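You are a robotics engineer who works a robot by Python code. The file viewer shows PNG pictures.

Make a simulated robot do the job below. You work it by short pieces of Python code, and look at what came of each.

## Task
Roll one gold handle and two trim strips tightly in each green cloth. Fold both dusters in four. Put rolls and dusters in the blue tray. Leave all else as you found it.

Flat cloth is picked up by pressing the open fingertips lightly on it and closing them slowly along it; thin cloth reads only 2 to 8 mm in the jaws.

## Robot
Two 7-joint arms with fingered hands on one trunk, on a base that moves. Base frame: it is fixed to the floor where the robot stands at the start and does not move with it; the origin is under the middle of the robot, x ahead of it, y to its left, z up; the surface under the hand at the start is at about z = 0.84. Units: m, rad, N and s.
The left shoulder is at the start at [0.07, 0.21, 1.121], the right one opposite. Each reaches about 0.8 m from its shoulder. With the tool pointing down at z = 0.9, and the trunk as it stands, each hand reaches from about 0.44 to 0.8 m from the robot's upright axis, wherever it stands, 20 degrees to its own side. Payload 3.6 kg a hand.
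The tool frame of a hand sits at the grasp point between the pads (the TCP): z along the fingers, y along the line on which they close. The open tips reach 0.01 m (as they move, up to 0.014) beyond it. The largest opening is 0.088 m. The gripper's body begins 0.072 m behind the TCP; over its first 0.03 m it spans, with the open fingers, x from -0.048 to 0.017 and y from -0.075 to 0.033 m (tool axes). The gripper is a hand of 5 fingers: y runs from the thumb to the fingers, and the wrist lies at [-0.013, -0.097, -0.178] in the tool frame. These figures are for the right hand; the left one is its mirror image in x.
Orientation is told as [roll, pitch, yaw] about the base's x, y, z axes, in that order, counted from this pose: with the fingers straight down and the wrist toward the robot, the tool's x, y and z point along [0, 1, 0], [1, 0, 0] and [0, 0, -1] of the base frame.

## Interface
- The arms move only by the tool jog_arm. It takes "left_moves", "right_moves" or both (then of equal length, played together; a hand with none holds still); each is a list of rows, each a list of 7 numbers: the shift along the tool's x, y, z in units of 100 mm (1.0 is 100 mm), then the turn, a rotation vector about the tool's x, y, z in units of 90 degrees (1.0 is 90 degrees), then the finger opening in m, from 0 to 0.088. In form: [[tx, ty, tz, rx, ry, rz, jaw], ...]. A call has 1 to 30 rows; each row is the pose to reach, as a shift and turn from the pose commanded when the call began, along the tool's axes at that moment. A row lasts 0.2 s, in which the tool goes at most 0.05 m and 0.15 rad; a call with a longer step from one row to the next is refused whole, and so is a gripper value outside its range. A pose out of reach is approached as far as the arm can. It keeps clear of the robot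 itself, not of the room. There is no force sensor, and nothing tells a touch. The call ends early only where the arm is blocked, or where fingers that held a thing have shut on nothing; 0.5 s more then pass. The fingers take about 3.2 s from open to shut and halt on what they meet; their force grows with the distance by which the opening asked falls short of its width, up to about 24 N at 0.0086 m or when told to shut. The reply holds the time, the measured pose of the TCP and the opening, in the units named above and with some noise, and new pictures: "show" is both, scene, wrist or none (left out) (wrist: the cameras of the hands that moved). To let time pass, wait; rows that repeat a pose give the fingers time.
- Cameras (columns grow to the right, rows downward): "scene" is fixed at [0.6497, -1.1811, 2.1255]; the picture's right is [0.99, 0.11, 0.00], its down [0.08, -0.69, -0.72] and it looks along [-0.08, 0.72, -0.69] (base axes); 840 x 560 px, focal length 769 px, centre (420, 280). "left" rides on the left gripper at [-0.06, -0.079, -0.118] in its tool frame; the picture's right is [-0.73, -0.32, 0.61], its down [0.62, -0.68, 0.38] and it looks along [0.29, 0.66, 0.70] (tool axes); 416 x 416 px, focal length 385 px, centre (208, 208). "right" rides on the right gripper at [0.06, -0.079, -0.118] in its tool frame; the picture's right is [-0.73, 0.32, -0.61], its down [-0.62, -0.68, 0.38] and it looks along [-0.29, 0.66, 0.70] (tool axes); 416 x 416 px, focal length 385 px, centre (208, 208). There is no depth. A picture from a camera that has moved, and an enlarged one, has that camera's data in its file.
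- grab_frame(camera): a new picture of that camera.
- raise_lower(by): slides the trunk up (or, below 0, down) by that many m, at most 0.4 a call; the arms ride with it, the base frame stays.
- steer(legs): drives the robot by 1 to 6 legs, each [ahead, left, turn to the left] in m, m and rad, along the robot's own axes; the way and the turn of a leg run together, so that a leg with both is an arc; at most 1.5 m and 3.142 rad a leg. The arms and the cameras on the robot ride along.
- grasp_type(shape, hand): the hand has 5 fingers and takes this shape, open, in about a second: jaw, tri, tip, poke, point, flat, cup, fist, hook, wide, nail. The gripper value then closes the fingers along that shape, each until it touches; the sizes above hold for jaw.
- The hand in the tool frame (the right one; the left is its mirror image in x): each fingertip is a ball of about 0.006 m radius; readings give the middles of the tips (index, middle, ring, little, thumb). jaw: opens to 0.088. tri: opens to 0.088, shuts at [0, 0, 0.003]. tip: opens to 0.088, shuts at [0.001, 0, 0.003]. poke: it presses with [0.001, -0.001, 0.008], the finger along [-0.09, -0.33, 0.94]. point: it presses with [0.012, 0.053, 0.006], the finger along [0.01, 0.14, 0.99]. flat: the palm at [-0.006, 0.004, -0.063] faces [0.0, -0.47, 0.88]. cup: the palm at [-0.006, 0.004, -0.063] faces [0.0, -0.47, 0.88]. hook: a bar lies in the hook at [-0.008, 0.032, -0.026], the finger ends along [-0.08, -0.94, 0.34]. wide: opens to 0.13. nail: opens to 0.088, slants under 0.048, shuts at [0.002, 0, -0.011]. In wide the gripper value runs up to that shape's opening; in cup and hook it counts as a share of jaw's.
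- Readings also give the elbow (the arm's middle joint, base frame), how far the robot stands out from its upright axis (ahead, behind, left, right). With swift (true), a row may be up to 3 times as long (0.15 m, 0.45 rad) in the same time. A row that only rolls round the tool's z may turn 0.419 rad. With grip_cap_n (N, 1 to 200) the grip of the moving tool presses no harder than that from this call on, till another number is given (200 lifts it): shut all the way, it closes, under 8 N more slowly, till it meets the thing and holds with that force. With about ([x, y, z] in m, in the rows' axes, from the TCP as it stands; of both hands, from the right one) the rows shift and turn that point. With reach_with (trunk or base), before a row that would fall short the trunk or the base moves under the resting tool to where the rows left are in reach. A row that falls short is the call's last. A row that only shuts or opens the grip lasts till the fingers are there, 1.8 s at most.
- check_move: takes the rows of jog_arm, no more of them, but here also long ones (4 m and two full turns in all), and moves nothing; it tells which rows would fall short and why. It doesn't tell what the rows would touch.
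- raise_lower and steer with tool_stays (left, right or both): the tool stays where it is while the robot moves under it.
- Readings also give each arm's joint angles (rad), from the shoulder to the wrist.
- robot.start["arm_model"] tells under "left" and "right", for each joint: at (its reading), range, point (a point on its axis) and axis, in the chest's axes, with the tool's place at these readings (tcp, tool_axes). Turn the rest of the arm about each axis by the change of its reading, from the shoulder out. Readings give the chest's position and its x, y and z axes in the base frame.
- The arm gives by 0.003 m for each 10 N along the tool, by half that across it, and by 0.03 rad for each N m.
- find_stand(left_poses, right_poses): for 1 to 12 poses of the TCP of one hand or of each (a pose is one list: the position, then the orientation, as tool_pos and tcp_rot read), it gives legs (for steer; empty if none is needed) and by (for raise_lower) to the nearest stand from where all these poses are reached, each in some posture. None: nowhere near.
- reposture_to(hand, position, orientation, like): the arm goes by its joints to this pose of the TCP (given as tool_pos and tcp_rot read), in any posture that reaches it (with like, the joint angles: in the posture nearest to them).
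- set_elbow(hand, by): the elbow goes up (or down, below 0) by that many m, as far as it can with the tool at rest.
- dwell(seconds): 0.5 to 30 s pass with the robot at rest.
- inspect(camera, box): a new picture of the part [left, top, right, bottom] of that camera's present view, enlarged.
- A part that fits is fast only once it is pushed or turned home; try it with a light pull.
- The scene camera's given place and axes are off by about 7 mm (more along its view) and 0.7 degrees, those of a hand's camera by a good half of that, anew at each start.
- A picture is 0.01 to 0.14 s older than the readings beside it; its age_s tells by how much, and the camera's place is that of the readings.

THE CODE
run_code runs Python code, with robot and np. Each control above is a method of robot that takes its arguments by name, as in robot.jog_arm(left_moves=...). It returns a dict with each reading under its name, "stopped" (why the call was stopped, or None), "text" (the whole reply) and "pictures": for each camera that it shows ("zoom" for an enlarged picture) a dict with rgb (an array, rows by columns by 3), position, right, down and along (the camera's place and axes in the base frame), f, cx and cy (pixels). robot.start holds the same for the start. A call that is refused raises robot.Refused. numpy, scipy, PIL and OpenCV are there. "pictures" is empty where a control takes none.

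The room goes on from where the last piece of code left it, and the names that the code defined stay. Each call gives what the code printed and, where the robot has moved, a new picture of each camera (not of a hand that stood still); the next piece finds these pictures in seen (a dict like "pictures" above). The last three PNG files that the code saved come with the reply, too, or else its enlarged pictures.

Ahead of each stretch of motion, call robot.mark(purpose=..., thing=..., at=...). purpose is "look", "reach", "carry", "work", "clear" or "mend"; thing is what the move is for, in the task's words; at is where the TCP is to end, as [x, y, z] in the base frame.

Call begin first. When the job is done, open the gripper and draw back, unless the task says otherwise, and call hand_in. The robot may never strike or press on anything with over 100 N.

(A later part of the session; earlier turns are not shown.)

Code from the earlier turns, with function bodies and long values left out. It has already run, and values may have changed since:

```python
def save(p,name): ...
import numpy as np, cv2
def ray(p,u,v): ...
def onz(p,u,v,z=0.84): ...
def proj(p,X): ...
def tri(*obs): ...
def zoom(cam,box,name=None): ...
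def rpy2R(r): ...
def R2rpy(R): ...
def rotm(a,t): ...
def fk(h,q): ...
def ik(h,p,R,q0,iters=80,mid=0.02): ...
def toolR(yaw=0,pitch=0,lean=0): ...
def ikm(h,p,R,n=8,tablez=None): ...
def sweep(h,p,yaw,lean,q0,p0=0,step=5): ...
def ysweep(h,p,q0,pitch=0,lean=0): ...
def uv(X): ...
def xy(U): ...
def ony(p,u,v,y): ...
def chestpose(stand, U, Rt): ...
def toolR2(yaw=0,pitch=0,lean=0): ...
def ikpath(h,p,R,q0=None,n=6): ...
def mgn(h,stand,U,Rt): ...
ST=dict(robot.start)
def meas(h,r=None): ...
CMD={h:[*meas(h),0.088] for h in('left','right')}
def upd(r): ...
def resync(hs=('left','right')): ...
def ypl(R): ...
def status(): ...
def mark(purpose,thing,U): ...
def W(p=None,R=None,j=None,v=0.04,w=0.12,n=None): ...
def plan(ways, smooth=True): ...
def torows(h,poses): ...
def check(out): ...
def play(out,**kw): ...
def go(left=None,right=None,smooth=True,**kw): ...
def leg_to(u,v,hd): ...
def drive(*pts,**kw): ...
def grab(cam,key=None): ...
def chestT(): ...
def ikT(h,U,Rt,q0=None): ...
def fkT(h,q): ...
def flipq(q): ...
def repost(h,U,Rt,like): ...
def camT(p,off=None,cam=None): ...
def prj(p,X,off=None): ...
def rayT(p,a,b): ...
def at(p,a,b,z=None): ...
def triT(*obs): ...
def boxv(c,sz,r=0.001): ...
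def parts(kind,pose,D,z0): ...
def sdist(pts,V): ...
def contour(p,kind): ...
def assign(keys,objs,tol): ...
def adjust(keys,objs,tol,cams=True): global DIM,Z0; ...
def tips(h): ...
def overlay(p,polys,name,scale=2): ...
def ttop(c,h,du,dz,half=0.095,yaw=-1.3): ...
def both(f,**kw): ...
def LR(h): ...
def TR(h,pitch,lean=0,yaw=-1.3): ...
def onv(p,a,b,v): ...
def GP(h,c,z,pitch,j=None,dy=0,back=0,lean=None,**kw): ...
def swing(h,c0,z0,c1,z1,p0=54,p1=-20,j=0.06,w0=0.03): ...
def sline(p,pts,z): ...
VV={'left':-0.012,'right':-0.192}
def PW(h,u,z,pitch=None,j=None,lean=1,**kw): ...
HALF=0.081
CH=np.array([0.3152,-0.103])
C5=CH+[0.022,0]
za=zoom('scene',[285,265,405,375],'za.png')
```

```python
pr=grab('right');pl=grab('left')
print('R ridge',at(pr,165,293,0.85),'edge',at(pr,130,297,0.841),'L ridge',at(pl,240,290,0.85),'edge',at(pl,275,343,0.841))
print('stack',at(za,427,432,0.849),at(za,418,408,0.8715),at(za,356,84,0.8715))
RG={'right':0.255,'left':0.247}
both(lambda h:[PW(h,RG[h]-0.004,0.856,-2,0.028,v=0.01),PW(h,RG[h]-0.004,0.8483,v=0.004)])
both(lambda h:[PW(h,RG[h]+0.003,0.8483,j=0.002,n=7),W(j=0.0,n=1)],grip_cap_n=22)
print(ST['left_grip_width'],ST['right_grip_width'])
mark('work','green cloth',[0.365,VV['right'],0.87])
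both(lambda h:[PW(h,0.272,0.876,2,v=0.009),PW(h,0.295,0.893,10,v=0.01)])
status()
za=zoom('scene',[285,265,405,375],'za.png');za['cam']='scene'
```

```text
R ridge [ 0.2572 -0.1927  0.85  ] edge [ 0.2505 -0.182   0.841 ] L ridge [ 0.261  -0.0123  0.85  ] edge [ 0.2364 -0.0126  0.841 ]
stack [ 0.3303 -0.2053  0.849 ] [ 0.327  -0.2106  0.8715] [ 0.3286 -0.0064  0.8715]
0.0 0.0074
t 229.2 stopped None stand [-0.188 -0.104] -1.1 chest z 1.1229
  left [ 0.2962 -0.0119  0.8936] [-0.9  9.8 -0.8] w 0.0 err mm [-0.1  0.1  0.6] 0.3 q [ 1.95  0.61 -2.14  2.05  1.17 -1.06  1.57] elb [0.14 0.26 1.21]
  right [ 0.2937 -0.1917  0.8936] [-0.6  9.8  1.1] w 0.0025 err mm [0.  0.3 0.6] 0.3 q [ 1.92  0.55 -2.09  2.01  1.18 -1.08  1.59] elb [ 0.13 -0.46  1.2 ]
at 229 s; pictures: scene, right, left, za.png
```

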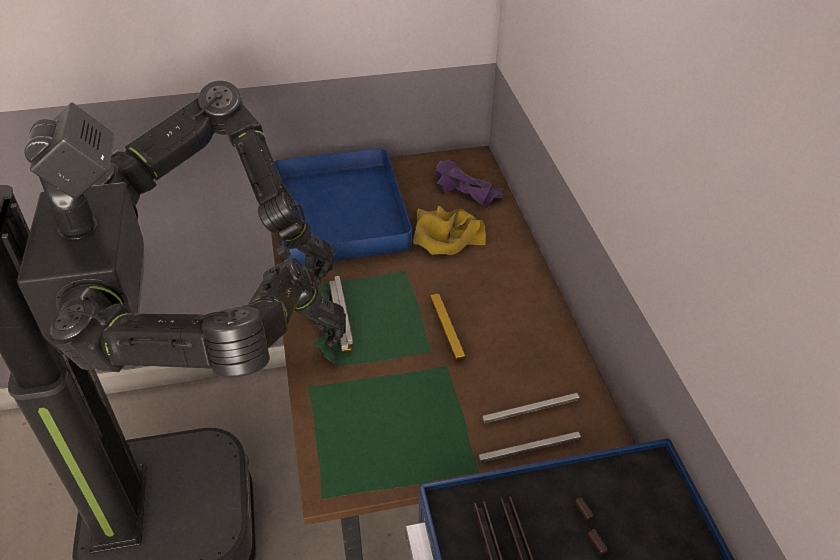

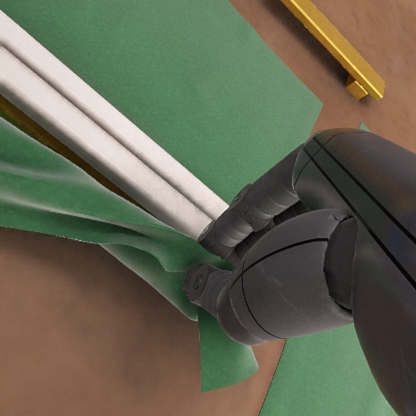

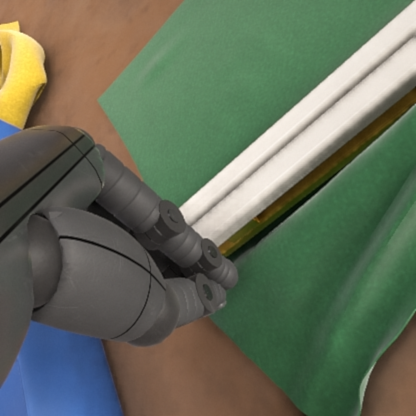

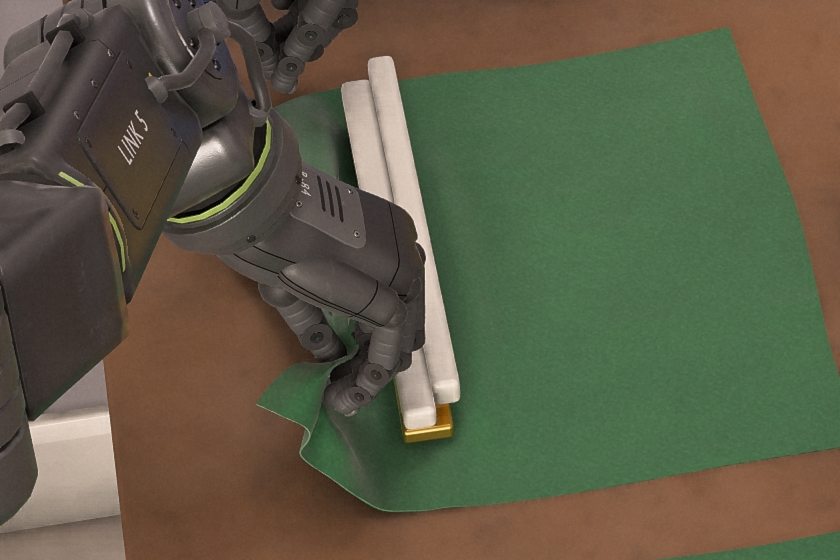

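```python
pl=grab('left')
for z in(0.841,0.85,0.86): print(z,[at(pl,*q,z)[:2] for q in[(362,410),(385,365),(415,335),(300,412),(215,322),(345,325),(415,220),(245,258)]])
zb=zoom('scene',[285,260,345,320],'zb.png');zb['cam']='scene'
```

```text
0.841 [array([ 0.2354, -0.0226]), array([ 0.2447, -0.0407]), array([ 0.2481, -0.0573]), array([0.2461, 0.0014]), array([0.3011, 0.0192]), array([ 0.2653, -0.0366]), array([ 0.2845, -0.087 ]), array([ 0.3192, -0.0131])]
0.85 [array([ 0.2355, -0.025 ]), array([ 0.2443, -0.0422]), array([ 0.2476, -0.058 ]), array([ 0.2457, -0.0022]), array([0.2979, 0.0146]), array([ 0.2639, -0.0383]), array([ 0.2822, -0.0862]), array([ 0.3151, -0.016 ])]
0.86 [array([ 0.2357, -0.0277]), array([ 0.2439, -0.0439]), array([ 0.247 , -0.0587]), array([ 0.2452, -0.0062]), array([0.2944, 0.0096]), array([ 0.2623, -0.0402]), array([ 0.2796, -0.0853]), array([ 0.3105, -0.0192])]
at 230 s; pictures: zb.png
```

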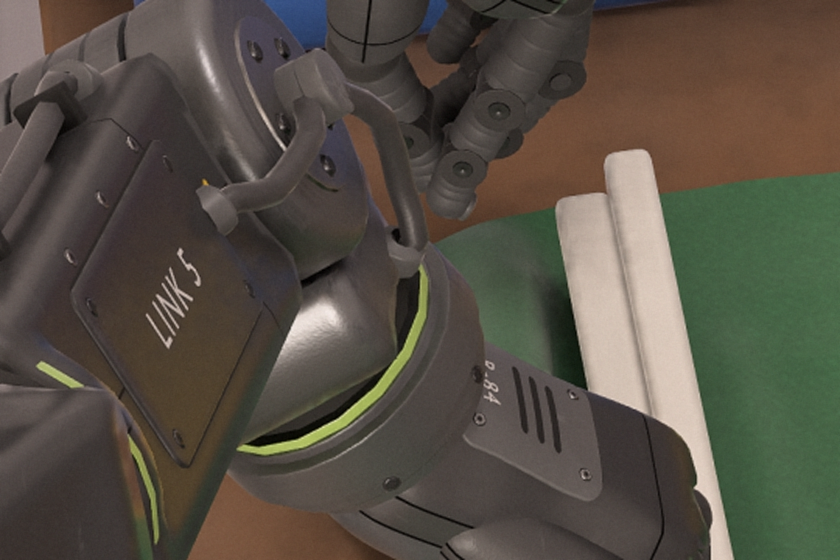

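```python
mark('mend','green cloth',[0.255,-0.02,0.85])
VV['left']=-0.02
go(left=[PW('left',0.256,0.874,-2,0.03,n=6)],right=[PW('right',0.268,0.868,2,n=6)])
pl=grab('left');save(pl,'pl.png')
```

```text
at 231 s; pictures: scene, right, left, pl.png
```

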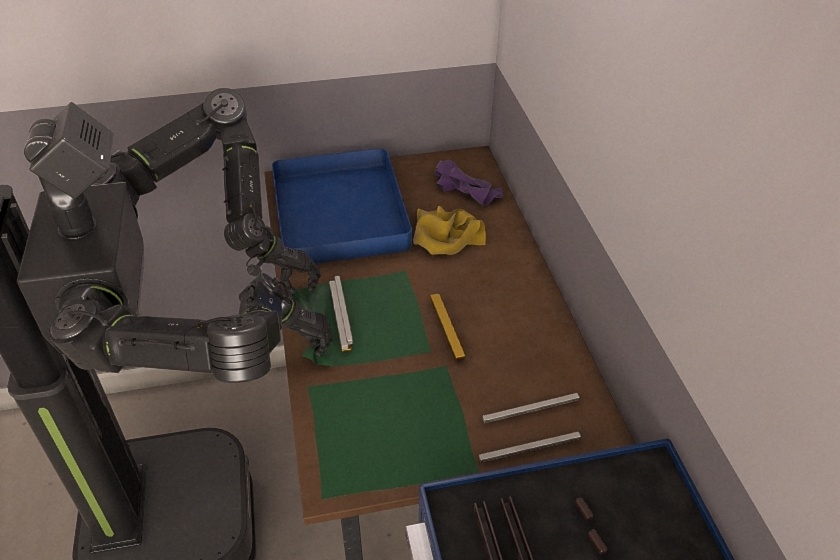

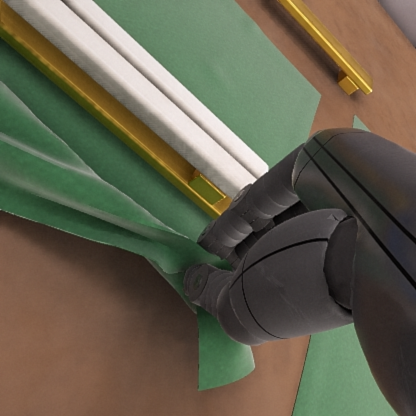

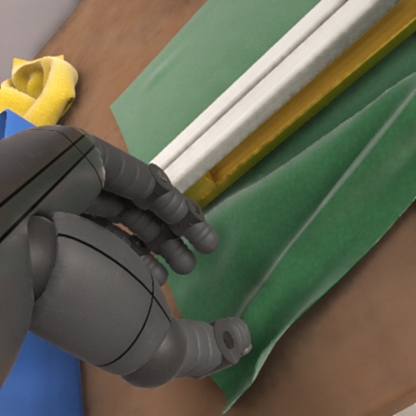

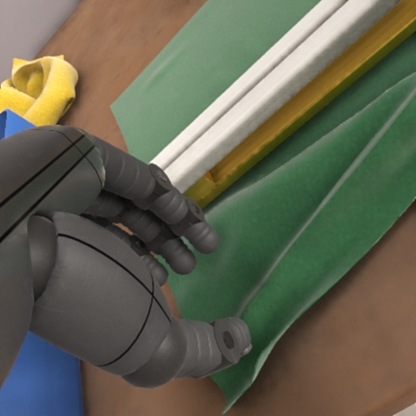

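```python
print([at(pl,*q,0.843)[:2] for q in[(222,412),(255,375),(275,340),(330,285)]],[at(pl,*q,0.85)[:2] for q in[(240,315),(275,265),(300,235)]])
e=at(pl,275,340,0.843);rg=at(pl,262,283,0.85);print(e,rg)
u0=(e[0]+0.002+rg[0]+0.014)/2;j0=max(0.024,rg[0]+0.014-e[0]-0.002-0.012);print(u0,j0)
h='left'
go(left=[W([u0,-0.02,0.857],toolR2(-0.8,-3,-1),j0,v=0.008),W([u0,-0.02,0.8478],v=0.004),W([u0+j0*0.3,-0.02,0.8478],j=0.002,n=9),W(j=0.0,n=1)])
print(ST['left_grip_width'])
go(left=[W([0.272,-0.02,0.868],toolR2(-0.8,2,-1),v=0.008)]);status()
```

```text
[array([0.2255, 0.0119]), array([ 0.2305, -0.0082]), array([ 0.2378, -0.0225]), array([ 0.2435, -0.0535])] [array([ 0.2521, -0.0158]), array([ 0.2614, -0.0399]), array([ 0.2658, -0.0558])]
[ 0.2378 -0.0225  0.843 ] [ 0.2582 -0.0311  0.85  ]
0.25598007681665547 0.024
0.004
t 237.7 stopped None stand [-0.188 -0.104] -1.1 chest z 1.1222
  left [ 0.2725 -0.0201  0.8679] [-1.   1.8 -1.1] w 0.0019 err mm [ 0.5 -0.1 -0.1] 0.3 q [ 1.89  0.6  -2.19  2.2   0.84 -1.13  1.86] elb [0.14 0.25 1.19]
  right [ 0.2671 -0.1917  0.8691] [-0.6  2.1  1. ] w 0.0025 err mm [0.4 0.3 1.1] 0.2 q [ 1.87  0.56 -2.15  2.19  0.87 -1.16  1.86] elb [ 0.14 -0.46  1.19]
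at 238 s; pictures: scene, left
```

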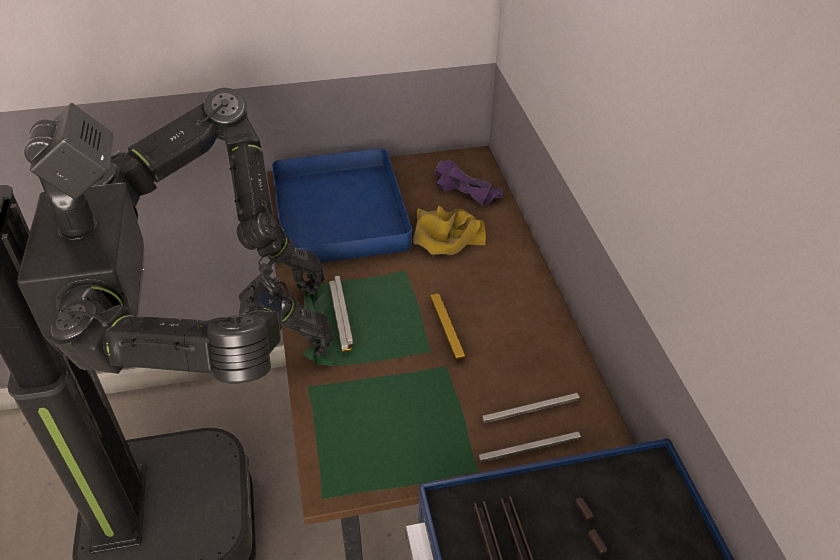

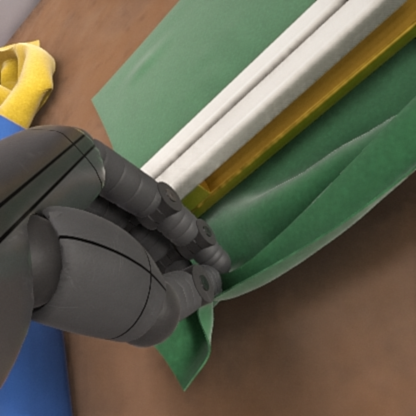

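```python
mark('work','green cloth',[0.361,VV['right'],0.877])
VV['left']=-0.011
out=plan({h:[PW(h,0.29,0.891,10,lean=3,v=0.01),PW(h,0.32,0.899,22,lean=6,v=0.01),PW(h,0.345,0.894,34,lean=9,v=0.01),PW(h,0.357,0.884,41,lean=10,v=0.007),PW(h,0.361,0.877,44,lean=10,v=0.005)] for h in('left','right')})
play(out);status()
za=zoom('scene',[295,270,405,370],'za.png');za['cam']='scene'
```

```text
t 241.4 stopped None stand [-0.188 -0.104] -1.1 chest z 1.1223
  left [ 0.3623 -0.0115  0.8774] [ -0.9  43.9 -10.3] w 0.0019 err mm [-0.1 -0.5  0.4] 0.3 q [ 1.69  0.4  -1.98  1.15  2.01 -1.29  0.76] elb [0.18 0.19 1.14]
  right [ 0.3598 -0.1915  0.8786] [-0.8 43.8  9.9] w 0.0015 err mm [0.2 0.5 1.6] 0.2 q [ 1.7   0.32 -2.    1.11  2.05 -1.28  0.77] elb [ 0.17 -0.39  1.15]
at 241 s; pictures: scene, right, left, za.png
```

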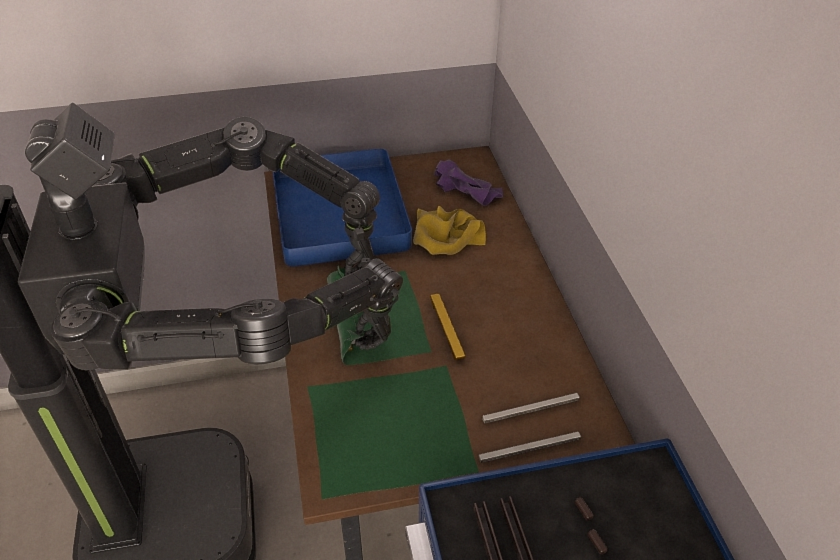

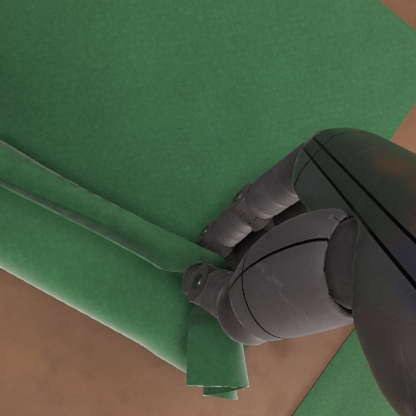

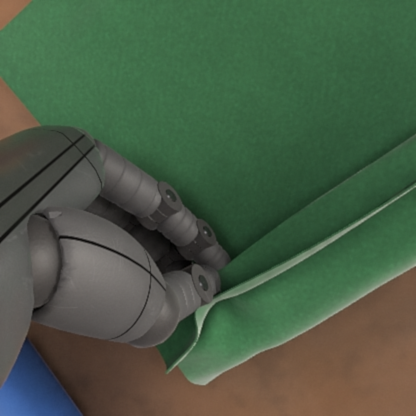

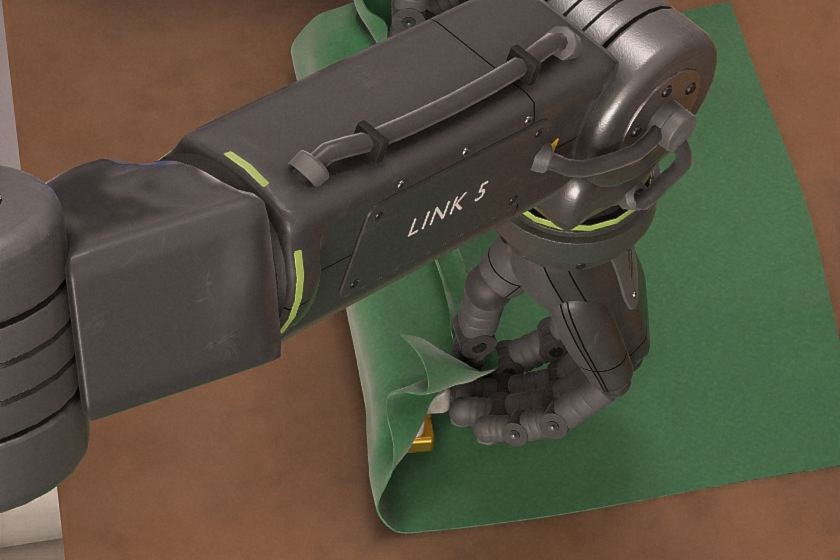

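```python
pr=grab('right');pl=grab('left')
print('rear R',[at(pr,*q,0.856)[:2] for q in[(0,268),(130,338)]],'rear L',[at(pl,*q,0.856)[:2] for q in[(415,260),(290,338)]],'handle end',at(za,424,446,0.845),'front strip end',at(za,441,403,0.868))
both(lambda h:[PW(h,0.364,0.870,44,lean=10,v=0.004)])
mark('reach','green cloth',[0.485,-0.192,0.868])
both(lambda h:[W(j=0.014,n=1)])
both(lambda h:[PW(h,0.378,0.872,38,0.022,lean=9,v=0.006),PW(h,0.42,0.882,18,0.03,lean=5,v=0.025),PW(h,0.484,0.868,0,0.036,lean=1,v=0.025)])
za=zoom('scene',[305,260,440,372],'za.png');za['cam']='scene'
```

```text
rear R [array([ 0.3168, -0.1234]), array([ 0.3183, -0.1865])] rear L [array([ 0.3206, -0.0841]), array([ 0.319 , -0.0222])] handle end [ 0.34   -0.2033  0.845 ] front strip end [ 0.3482 -0.2027  0.868 ]
at 248 s; pictures: scene, right, left, za.png
```

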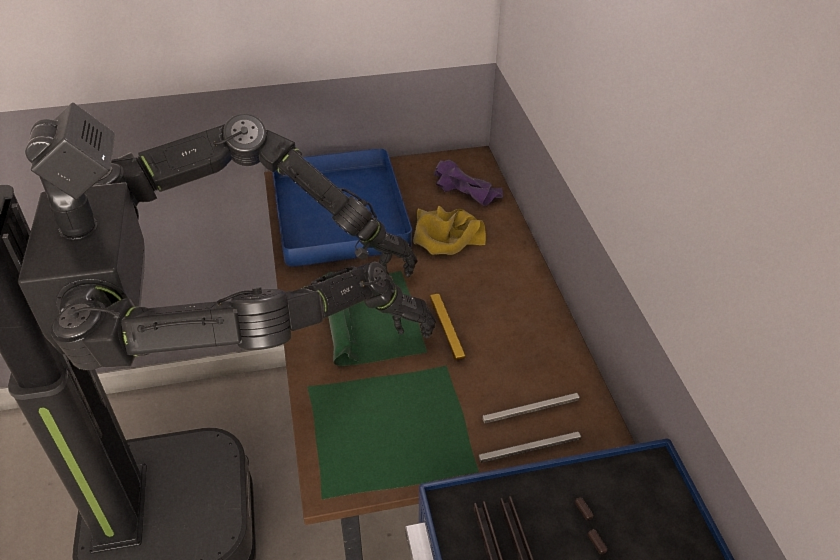

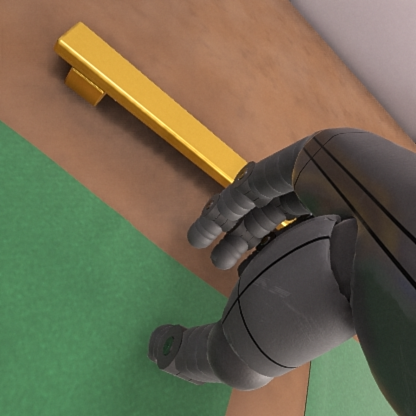

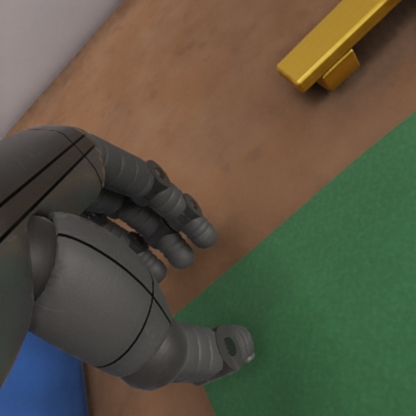

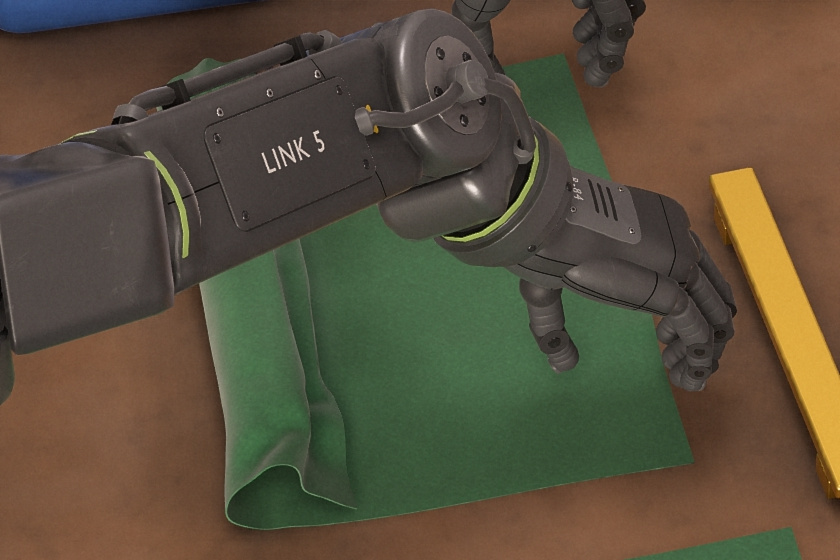

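```python
pr=grab('right');pl=grab('left')
eR=at(pr,165,255,0.841);eL=at(pl,235,263,0.841);print(eR,eL)
VV={'left':-0.012,'right':-0.195};EE={'left':eL[0],'right':eR[0]}
def PW(h,u,z,pitch=None,j=None,lean=1,yaw=-0.8,**kw): return W([u,VV[h],z],None if pitch is None else TR(h,pitch,lean,yaw),j,**kw)
both(lambda h:[PW(h,EE[h]-0.030,0.856,-1.5,0.036,v=0.008),PW(h,EE[h]-0.030,0.8475,v=0.004)])
both(lambda h:[PW(h,EE[h]-0.044,0.8475,j=0.002,n=11),W(j=0.0,n=1)])
print(ST['left_grip_width'],ST['right_grip_width'])
mark('work','green cloth',[0.275,VV['right'],0.86])
both(lambda h:[PW(h,0.445,0.877,-2,v=0.009)])
status()
```

```text
[ 0.502  -0.1841  0.841 ] [ 0.5039 -0.0143  0.841 ]
0.0 0.0034
STOP stopped in row 3 (right hand): the held thing left the tool; the commanded pose is now the measured one ['left', 'right'] t: 254.3
left_tool_pos: [0.4325, 0.1325, 0.8636]
left_tcp_rot: [-0.018, -0.035, 0.305]
left_grip_width: 0.0
left_shape: jaw
left_fingertips: [[-0.0055, 0.0018, 0.0024], [0.0087, 0.0003, 0.0031], [0.0238, -0.0001, 0.0004], [0.0361, -0.0002, -0.0093], [0.0007, 0.0036, 0.0015]]
left_joint angles: [1.751, 0.443, -2.119, 1.48, 1.042, -0.826, 1.391]
left_elbow: [0.096, 0.251, 1.159]
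right_tool_pos: [0.4892, -0.0417, 0.8637]
right_tcp_rot: [0.014, -0.028, 0.309]
right_grip_width: 0.0
right_shape: jaw
right_fingertips: [[0.0056, 0.0042, 0.0047], [-0.0096, 0.0022, 0.0052], [-0.0224, -0.0016, 0.0001], [
t 254.3 stopped stopped in row 3 (right hand): the held thing left the tool; the commanded pose is now the measured one stand [-0.188 -0.104] -1.1 chest z 1.1228
  left [ 0.4522 -0.0116  0.8636] [-1. -2. -1.] w 0.0 err mm [  7.2   0.4 -13.4] 0.2 q [ 1.75  0.44 -2.12  1.48  1.04 -0.83  1.39] elb [0.17 0.21 1.16]
  right [ 0.4507 -0.1948  0.8637] [-0.8 -1.6  0.8] w 0.0 err mm [  5.7   0.2 -13.3] 0.4 q [ 1.75  0.36 -2.13  1.43  1.08 -0.83  1.4 ] elb [ 0.17 -0.41  1.16]
Traceback (most recent call last):
  File "code70", line 10, in <module>
    both(lambda h:[PW(h,0.445,0.877,-2,v=0.009)])
    ~~~~^^^^^^^^^^^^^^^^^^^^^^^^^^^^^^^^^^^^^^^^^
  File "code26", line 7, in both
    def both(f,**kw): return go(left=f('left'),right=f('right'),**kw)
                             ~~^^^^^^^^^^^^^^^^^^^^^^^^^^^^^^^^^^^^^^
  File "code13", line 60, in go
    return play(plan({h:w for h,w in(('left',left),('right',right)) if w},smooth),**kw)
  File "code13", line 57, in play
    print('STOP',r['stopped'],bad,r['text'][:600]);status();resync(list(out));raise RuntimeError('stopped')
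                                                                              ^^^^^^^^^^^^^^^^^^^^^^^^^^^^^
RuntimeError: stopped
at 254 s; pictures: scene, right, left
```

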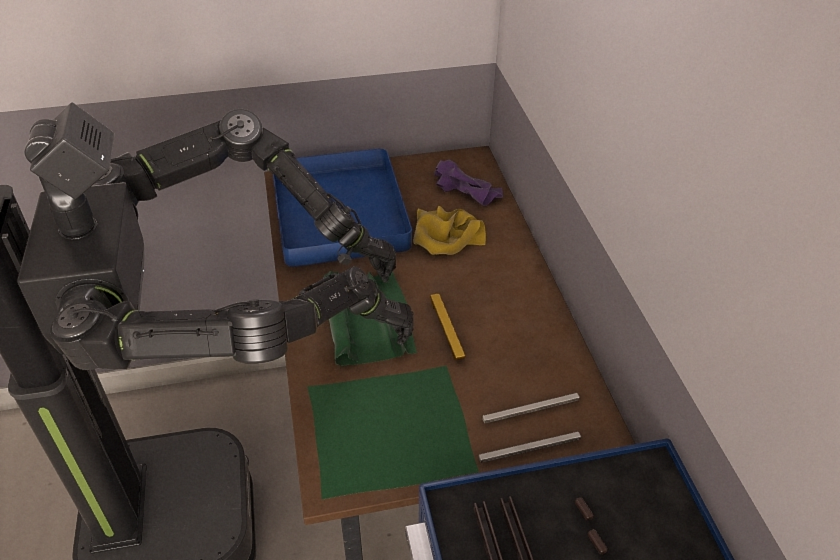

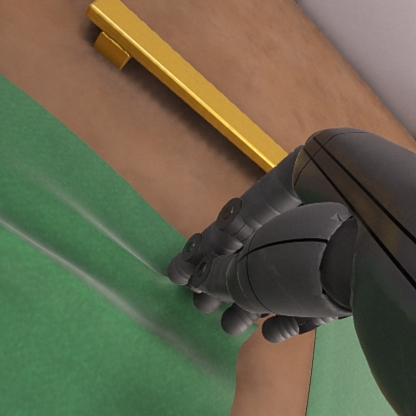

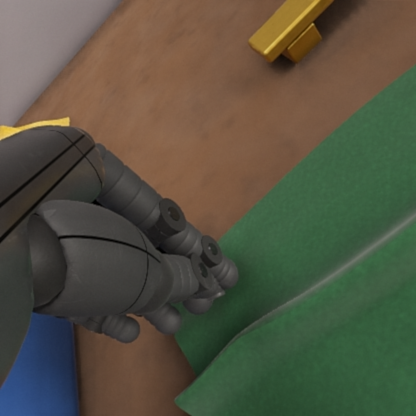

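```python
pr=grab('right');pl=grab('left')
eR=at(pr,165,222,0.841);eL=at(pl,240,222,0.841);print(eR,eL,'ridges',at(pr,130,305,0.85),at(pl,280,312,0.85))
EE={'left':eL[0],'right':eR[0]}
mark('mend','green cloth',[EE['right']-0.03,VV['right'],0.847])
both(lambda h:[PW(h,EE[h]-0.031,0.862,-3,0.04,n=8),PW(h,EE[h]-0.031,0.853,v=0.005)])
free={h:np.array(ST[h+'_fingertips']) for h in('left','right')}
both(lambda h:[PW(h,EE[h]-0.031,0.8465,v=0.003)])
for h in('left','right'): print(h,meas(h)[0],ypl(meas(h)[1]),'\n',free[h][[0,1,2,4]],'\n',np.array(ST[h+'_fingertips'])[[0,1,2,4]],tips(h)[[0,1,2,4],2])
```

```text
[ 0.4837 -0.1788  0.841 ] [ 0.4858 -0.0283  0.841 ] ridges [ 0.4347 -0.1793  0.85  ] [ 0.4326 -0.0281  0.85  ]
left [ 0.4547 -0.0122  0.8512] [-0.6 -2.9 -1. ] 
 [[-0.0048  0.0263  0.0036]
 [ 0.0098  0.0253  0.0044]
 [ 0.0235  0.0263  0.0003]
 [ 0.0002 -0.0258  0.0035]] 
 [[-0.0048  0.0263  0.0036]
 [ 0.0098  0.0253  0.0044]
 [ 0.0235  0.0263  0.0003]
 [-0.0002 -0.0266  0.0018]] [0.849  0.8479 0.8518 0.848 ]
right [ 0.4522 -0.1947  0.8508] [-0.7 -2.6  1.1] 
 [[ 0.0059  0.0256  0.0043]
 [-0.0098  0.0259  0.0039]
 [-0.0236  0.0266 -0.0009]
 [ 0.     -0.0263  0.0032]] 
 [[ 0.0059  0.0256  0.0043]
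 [-0.0098  0.0259  0.0039]
 [-0.0236  0.0266 -0.0009]
 [-0.0005 -0.0257  0.0013]] [0.8478 0.8479 0.8524 0.8483]
at 260 s; pictures: scene, right, left
```

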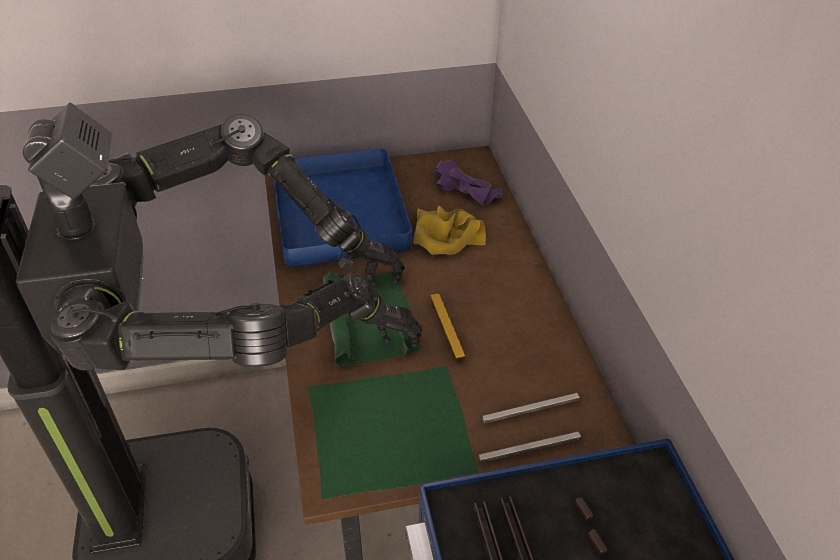

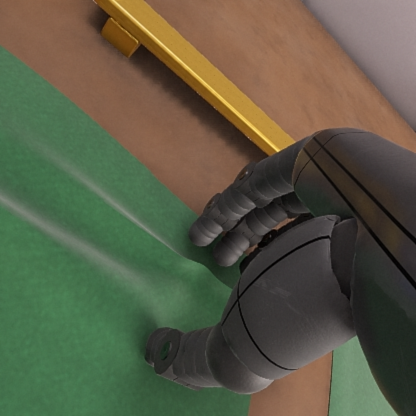

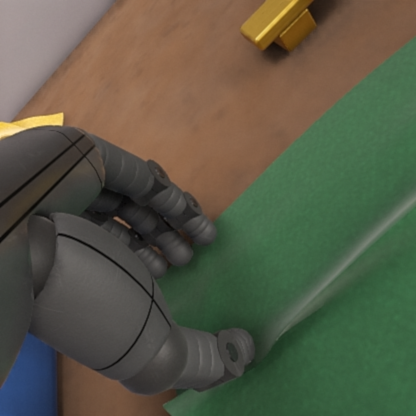

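```python
def safe(f):
    try: f();return True
    except RuntimeError:
        for h in('left','right'):
            if CMD[h][2]<0.003: CMD[h][2]=0.0
        return False
both(lambda h:[PW(h,EE[h]-0.031,0.8462,-2.2,0.036,n=1),PW(h,EE[h]-0.031,0.8462,-4,0.0,n=8),W(n=2)],grip_cap_n=13)
print(ST['left_grip_width'],ST['right_grip_width'])
mark('work','green cloth',[0.275,VV['right'],0.86])
safe(lambda:both(lambda h:[PW(h,0.442,0.875,-4,v=0.009)]))
status()
```

```text
0.0065 0.0047
t 264.6 stopped None stand [-0.188 -0.104] -1.1 chest z 1.1229
  left [ 0.4423 -0.0121  0.8748] [-0.6 -4.  -1.2] w 0.0062 err mm [ 0.3 -0.1 -0.2] 0.3 q [ 1.76  0.48 -2.1   1.57  0.96 -0.87  1.46] elb [0.17 0.22 1.16]
  right [ 0.4426 -0.1952  0.8747] [-0.6 -4.1  0.8] w 0.0 err mm [ 0.6 -0.2 -0.3] 0.3 q [ 1.78  0.39 -2.13  1.52  1.   -0.85  1.49] elb [ 0.16 -0.42  1.17]
at 265 s; pictures: scene, right, left
```

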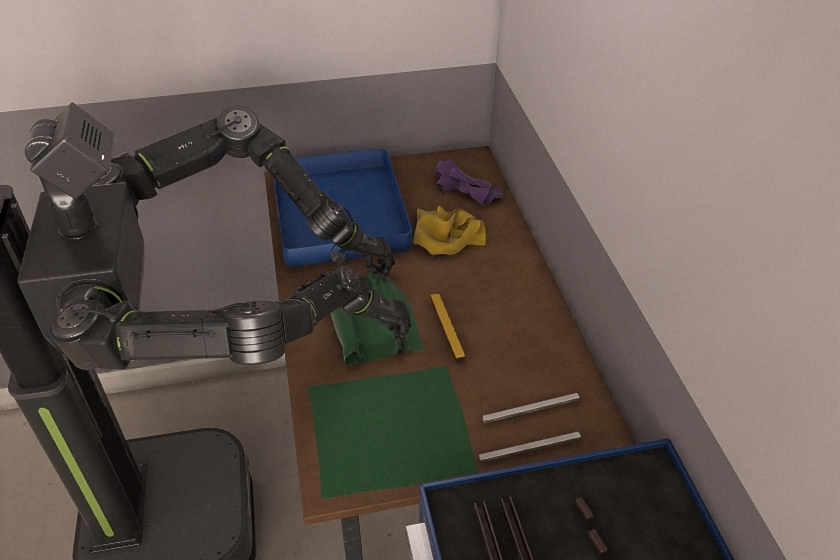

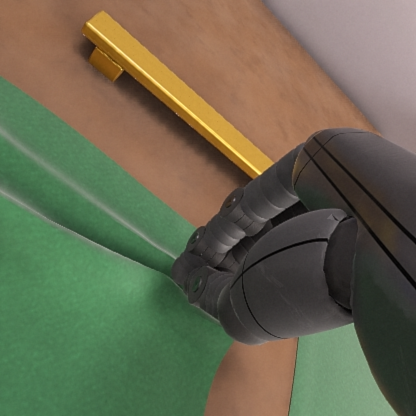

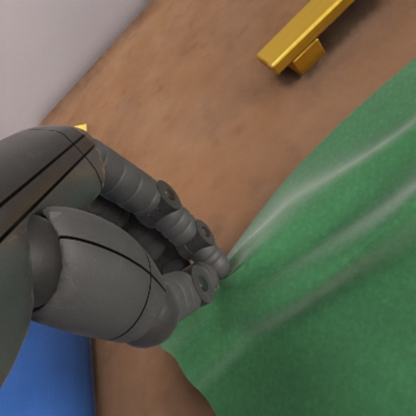

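```python
za=zoom('scene',[325,290,435,372],'za.png');za['cam']='scene'
zb=zoom('right',[110,200,270,360],'zb.png');zb['cam']='right'
print(tips('right'))
```

```text
[[ 0.4479 -0.1907  0.8727]
 [ 0.4463 -0.2042  0.8732]
 [ 0.4432 -0.2183  0.8737]
 [ 0.4443 -0.2308  0.8843]
 [ 0.4452 -0.1965  0.8761]]
at 265 s; pictures: za.png, zb.png
```

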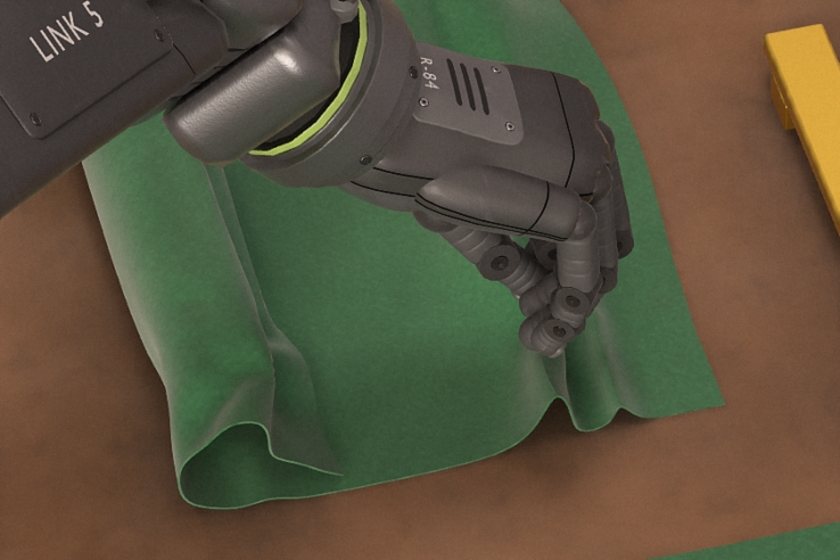

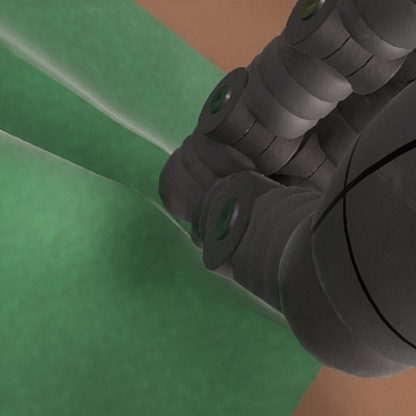

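```python
print([at(za,*q,0.842)[:2] for q in[(724,404),(680,290),(590,431)]],[onv(za,*q,-0.235)[[0,2]] for q in[(555,397),(622,408)]])
mark('mend','green cloth',[0.468,-0.195,0.847])
def shape(h,s):
    r=upd(robot.grasp_type(shape=s,hand=h));CMD[h][2]=min(0.088,ST[h+'_grip_width']);print(h,s,ST[h+'_grip_width'],ST[h+'_fingertips'])
shape('right','tip')
go(right=[W([0.468,-0.195,0.868],toolR2(0,-1,0),0.034,n=9)])
print(ST['right_grip_width'],ST['right_fingertips'])
```

```text
[array([ 0.5007, -0.2345]), array([ 0.4975, -0.1827]), array([ 0.4557, -0.2364])] [array([0.4447, 0.8598]), array([0.4666, 0.849 ])]
right tip 0.079 [[0.0018, 0.0463, 0.0025], [-0.0083, -0.0039, -0.0376], [-0.0202, -0.0079, -0.044], [-0.0297, -0.0078, -0.0492], [-0.0006, -0.0476, 0.002]]
0.0341 [[-0.0005, 0.0216, 0.0027], [-0.008, -0.0044, -0.0396], [-0.0204, -0.0058, -0.047], [-0.03, -0.0079, -0.052], [-0.0003, -0.024, 0.0023]]
at 268 s; pictures: scene, right
```

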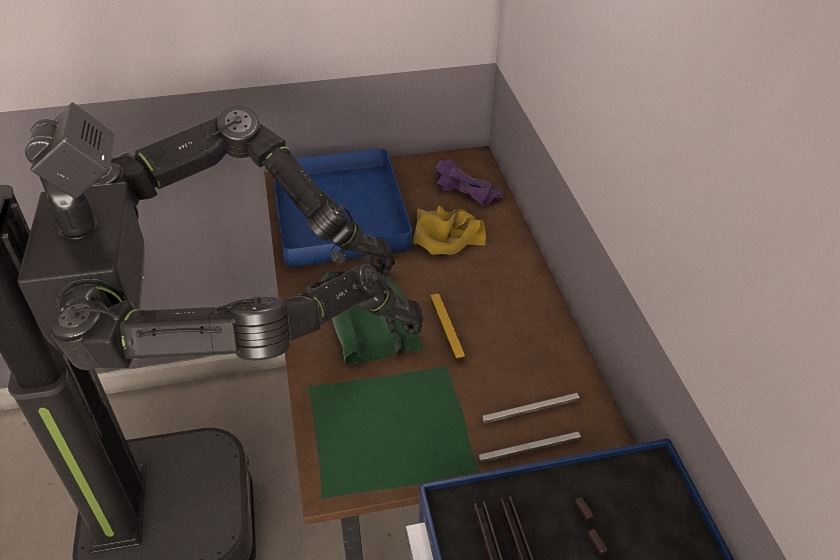

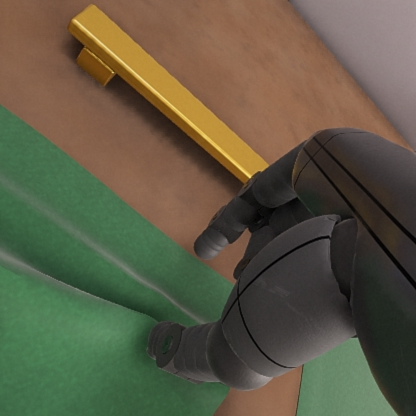

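```python
go(right=[W([0.4755,-0.195,0.856],j=0.028,v=0.007),W([0.4755,-0.195,0.8475],v=0.004),W([0.471,-0.195,0.8475],j=0.0,n=7),W(n=2)],grip_cap_n=15)
print(ST['right_grip_width'],ST['right_fingertips'])
mark('work','green cloth',[0.275,VV['right'],0.86])
safe(lambda:go(right=[W([0.455,-0.195,0.878],toolR2(-0.8,-4,1),v=0.009)]))
print(ST['right_grip_width'])
za=zoom('scene',[325,290,435,372],'za.png');za['cam']='scene'
```

```text
0.0059 [[0.0022, 0.0052, 0.0026], [-0.0074, -0.0014, -0.0496], [-0.0215, -0.0045, -0.0553], [-0.0318, -0.0052, -0.0589], [0.0013, -0.005, 0.0015]]
0.0056
at 274 s; pictures: scene, right, za.png
```

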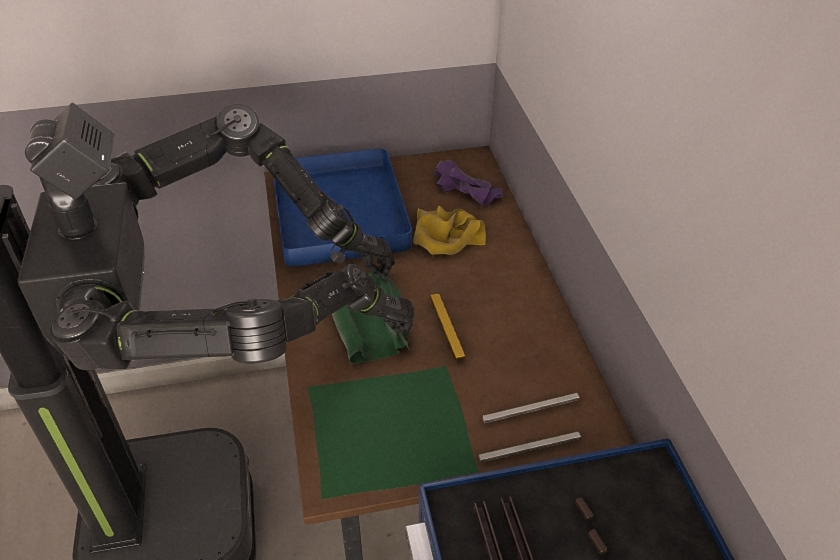

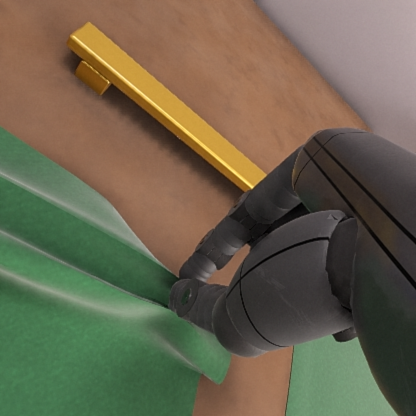

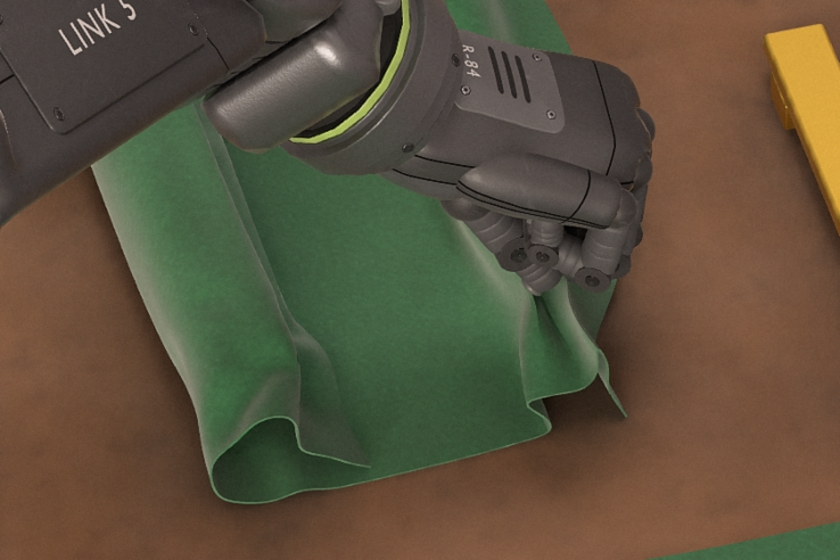

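```python
P=np.array([at(za,*q,0.858) for q in[(93,170),(135,280),(185,378)]]);print('rear',P,np.degrees(-np.arctan(np.polyfit(P[:,1],P[:,0],1)[0])))
print('top front',[at(za,*q,0.874)[:2] for q in[(195,105),(245,235),(293,340)]],'corner',at(za,368,466,0.843))
s=grab('scene');zb=zoom('scene',[310,255,380,305],'zb.png');zb['cam']='scene'
```

```text
rear [[ 0.3136 -0.1015  0.858 ]
 [ 0.3203 -0.154   0.858 ]
 [ 0.3299 -0.1998  0.858 ]] 9.35679252941063
top front [array([ 0.3503, -0.0944]), array([ 0.3573, -0.1567]), array([ 0.3651, -0.2053])] corner [ 0.3828 -0.2364  0.843 ]
at 274 s; pictures: zb.png
```

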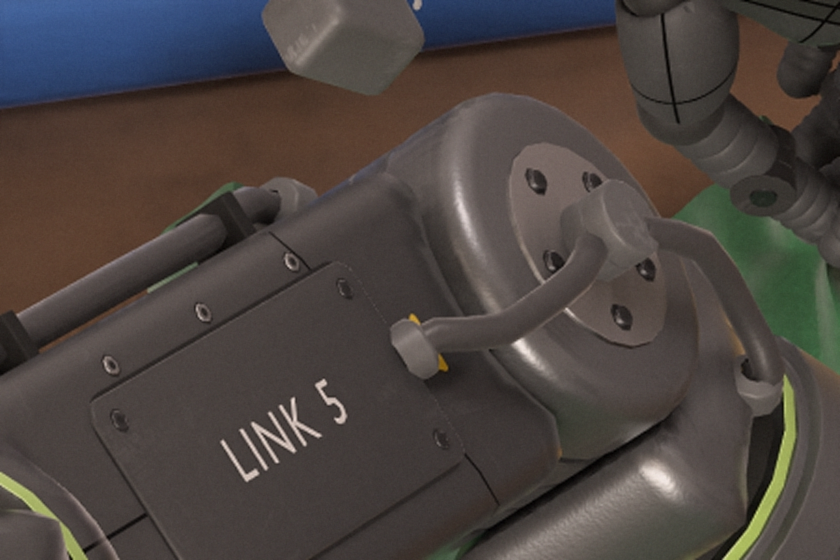

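```python
CB=np.array([0.336,-0.103]);YB=7.0
def BW(h,du,z,pitch,j=None,lean=0,half=0.091,**kw): return W(ttop(CB,h,du,z,half,YB),TR(h,pitch,lean,YB),j,**kw)
mark('work','green cloth',ttop(CB,'right',-0.058,0.862,0.091,YB))
out=plan({h:[BW(h,0.08,0.905,-7,lean=3,v=0.014),BW(h,0.035,0.93,-13,lean=6,v=0.016),BW(h,-0.015,0.928,-19,lean=9,v=0.016),BW(h,-0.045,0.905,-24,lean=12,v=0.013),BW(h,-0.056,0.88,-27,lean=14,v=0.01),BW(h,-0.056,0.864,-27,lean=14,v=0.007)] for h in('left','right')})
t=check(out);print(t[:200])
if 'every row' in t: safe(lambda:play(out));status()
za=zoom('scene',[290,265,400,372],'za.png');za['cam']='scene'
```

```text
left hand would fall short: row 18, 19, 20, 21 (row 18: joint 3, 6 at its end (1 is at the shoulder); short by 0.008 m and 0.052 rad; another posture of the arm reaches the last pose; with reach_with
at 274 s; pictures: scene, za.png
```

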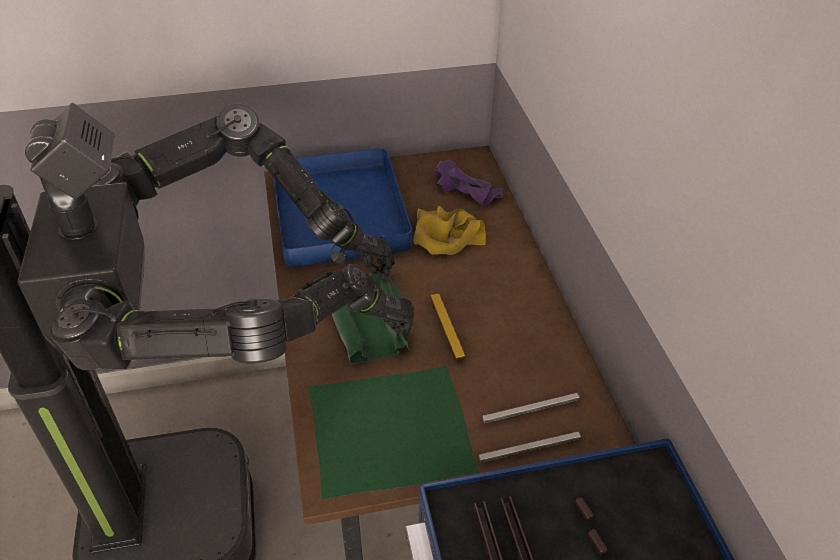

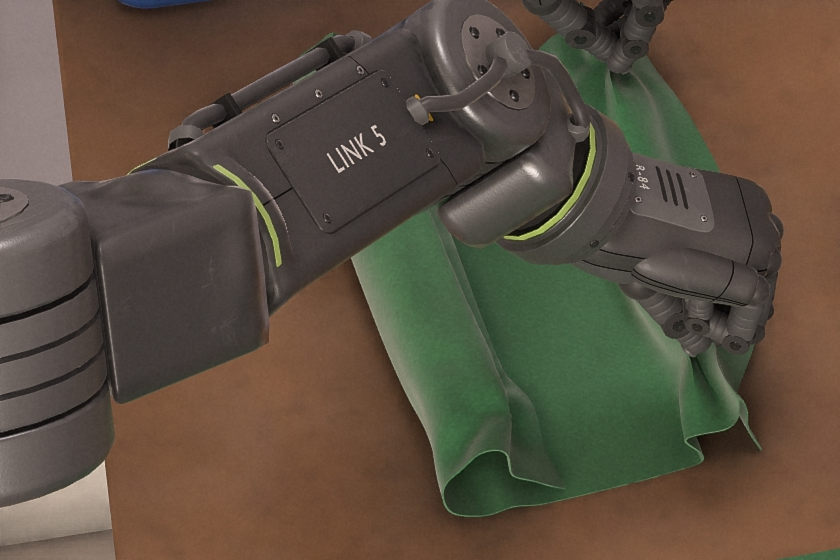

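```python
def BW(h,du,z,pitch,j=None,lean=0,half=0.091,yaw=None,**kw): return W(ttop(CB,h,du,z,half,YB),TR(h,pitch,lean,YB if yaw is None else yaw),j,**kw)
yw={'left':0,'right':7}
out=plan({h:[BW(h,0.08,0.905,-6,lean=3,yaw=yw[h],v=0.014),BW(h,0.035,0.93,-10,lean=6,yaw=yw[h],v=0.016),BW(h,-0.015,0.928,-13,lean=9,yaw=yw[h],v=0.016),BW(h,-0.045,0.905,-15,lean=12,yaw=yw[h],v=0.013),BW(h,-0.056,0.88,-16,lean=14,yaw=yw[h],v=0.01),BW(h,-0.056,0.864,-16,lean=14,yaw=yw[h],v=0.007)] for h in('left','right')})
t=check(out);print(t[:200])
if 'every row' in t: safe(lambda:play(out));status()
za=zoom('scene',[290,265,400,372],'za.png');za['cam']='scene'
```

```text
every row is in reach
left fingertips at the last pose, as now bent (base frame): [[0.27, 0.064, 0.865], [0.267, 0.077, 0.863], [0.261, 0.09, 0.859], [0.255, 0.104, 0.867], [0.264, 0.069, 0.867]]
righ
t 279.3 stopped None stand [-0.188 -0.104] -1.1 chest z 1.1235
  left [ 0.2697 -0.0198  0.8636] [  0.2 -15.8 -13.9] w 0.0062 err mm [ 0.3 -0.3 -0.4] 0.3 q [ 1.66  0.78 -2.17  2.36  0.18 -1.22  2.12] elb [0.12 0.3  1.13]
  right [ 0.2917 -0.2008  0.8642] [  6.9 -16.1  14. ] w 0.0056 err mm [ 0.1 -0.7  0.2] 0.2 q [ 1.64  0.83 -2.11  2.25  0.2  -0.96  1.95] elb [ 0.1  -0.53  1.12]
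at 279 s; pictures: scene, right, left, za.png
```

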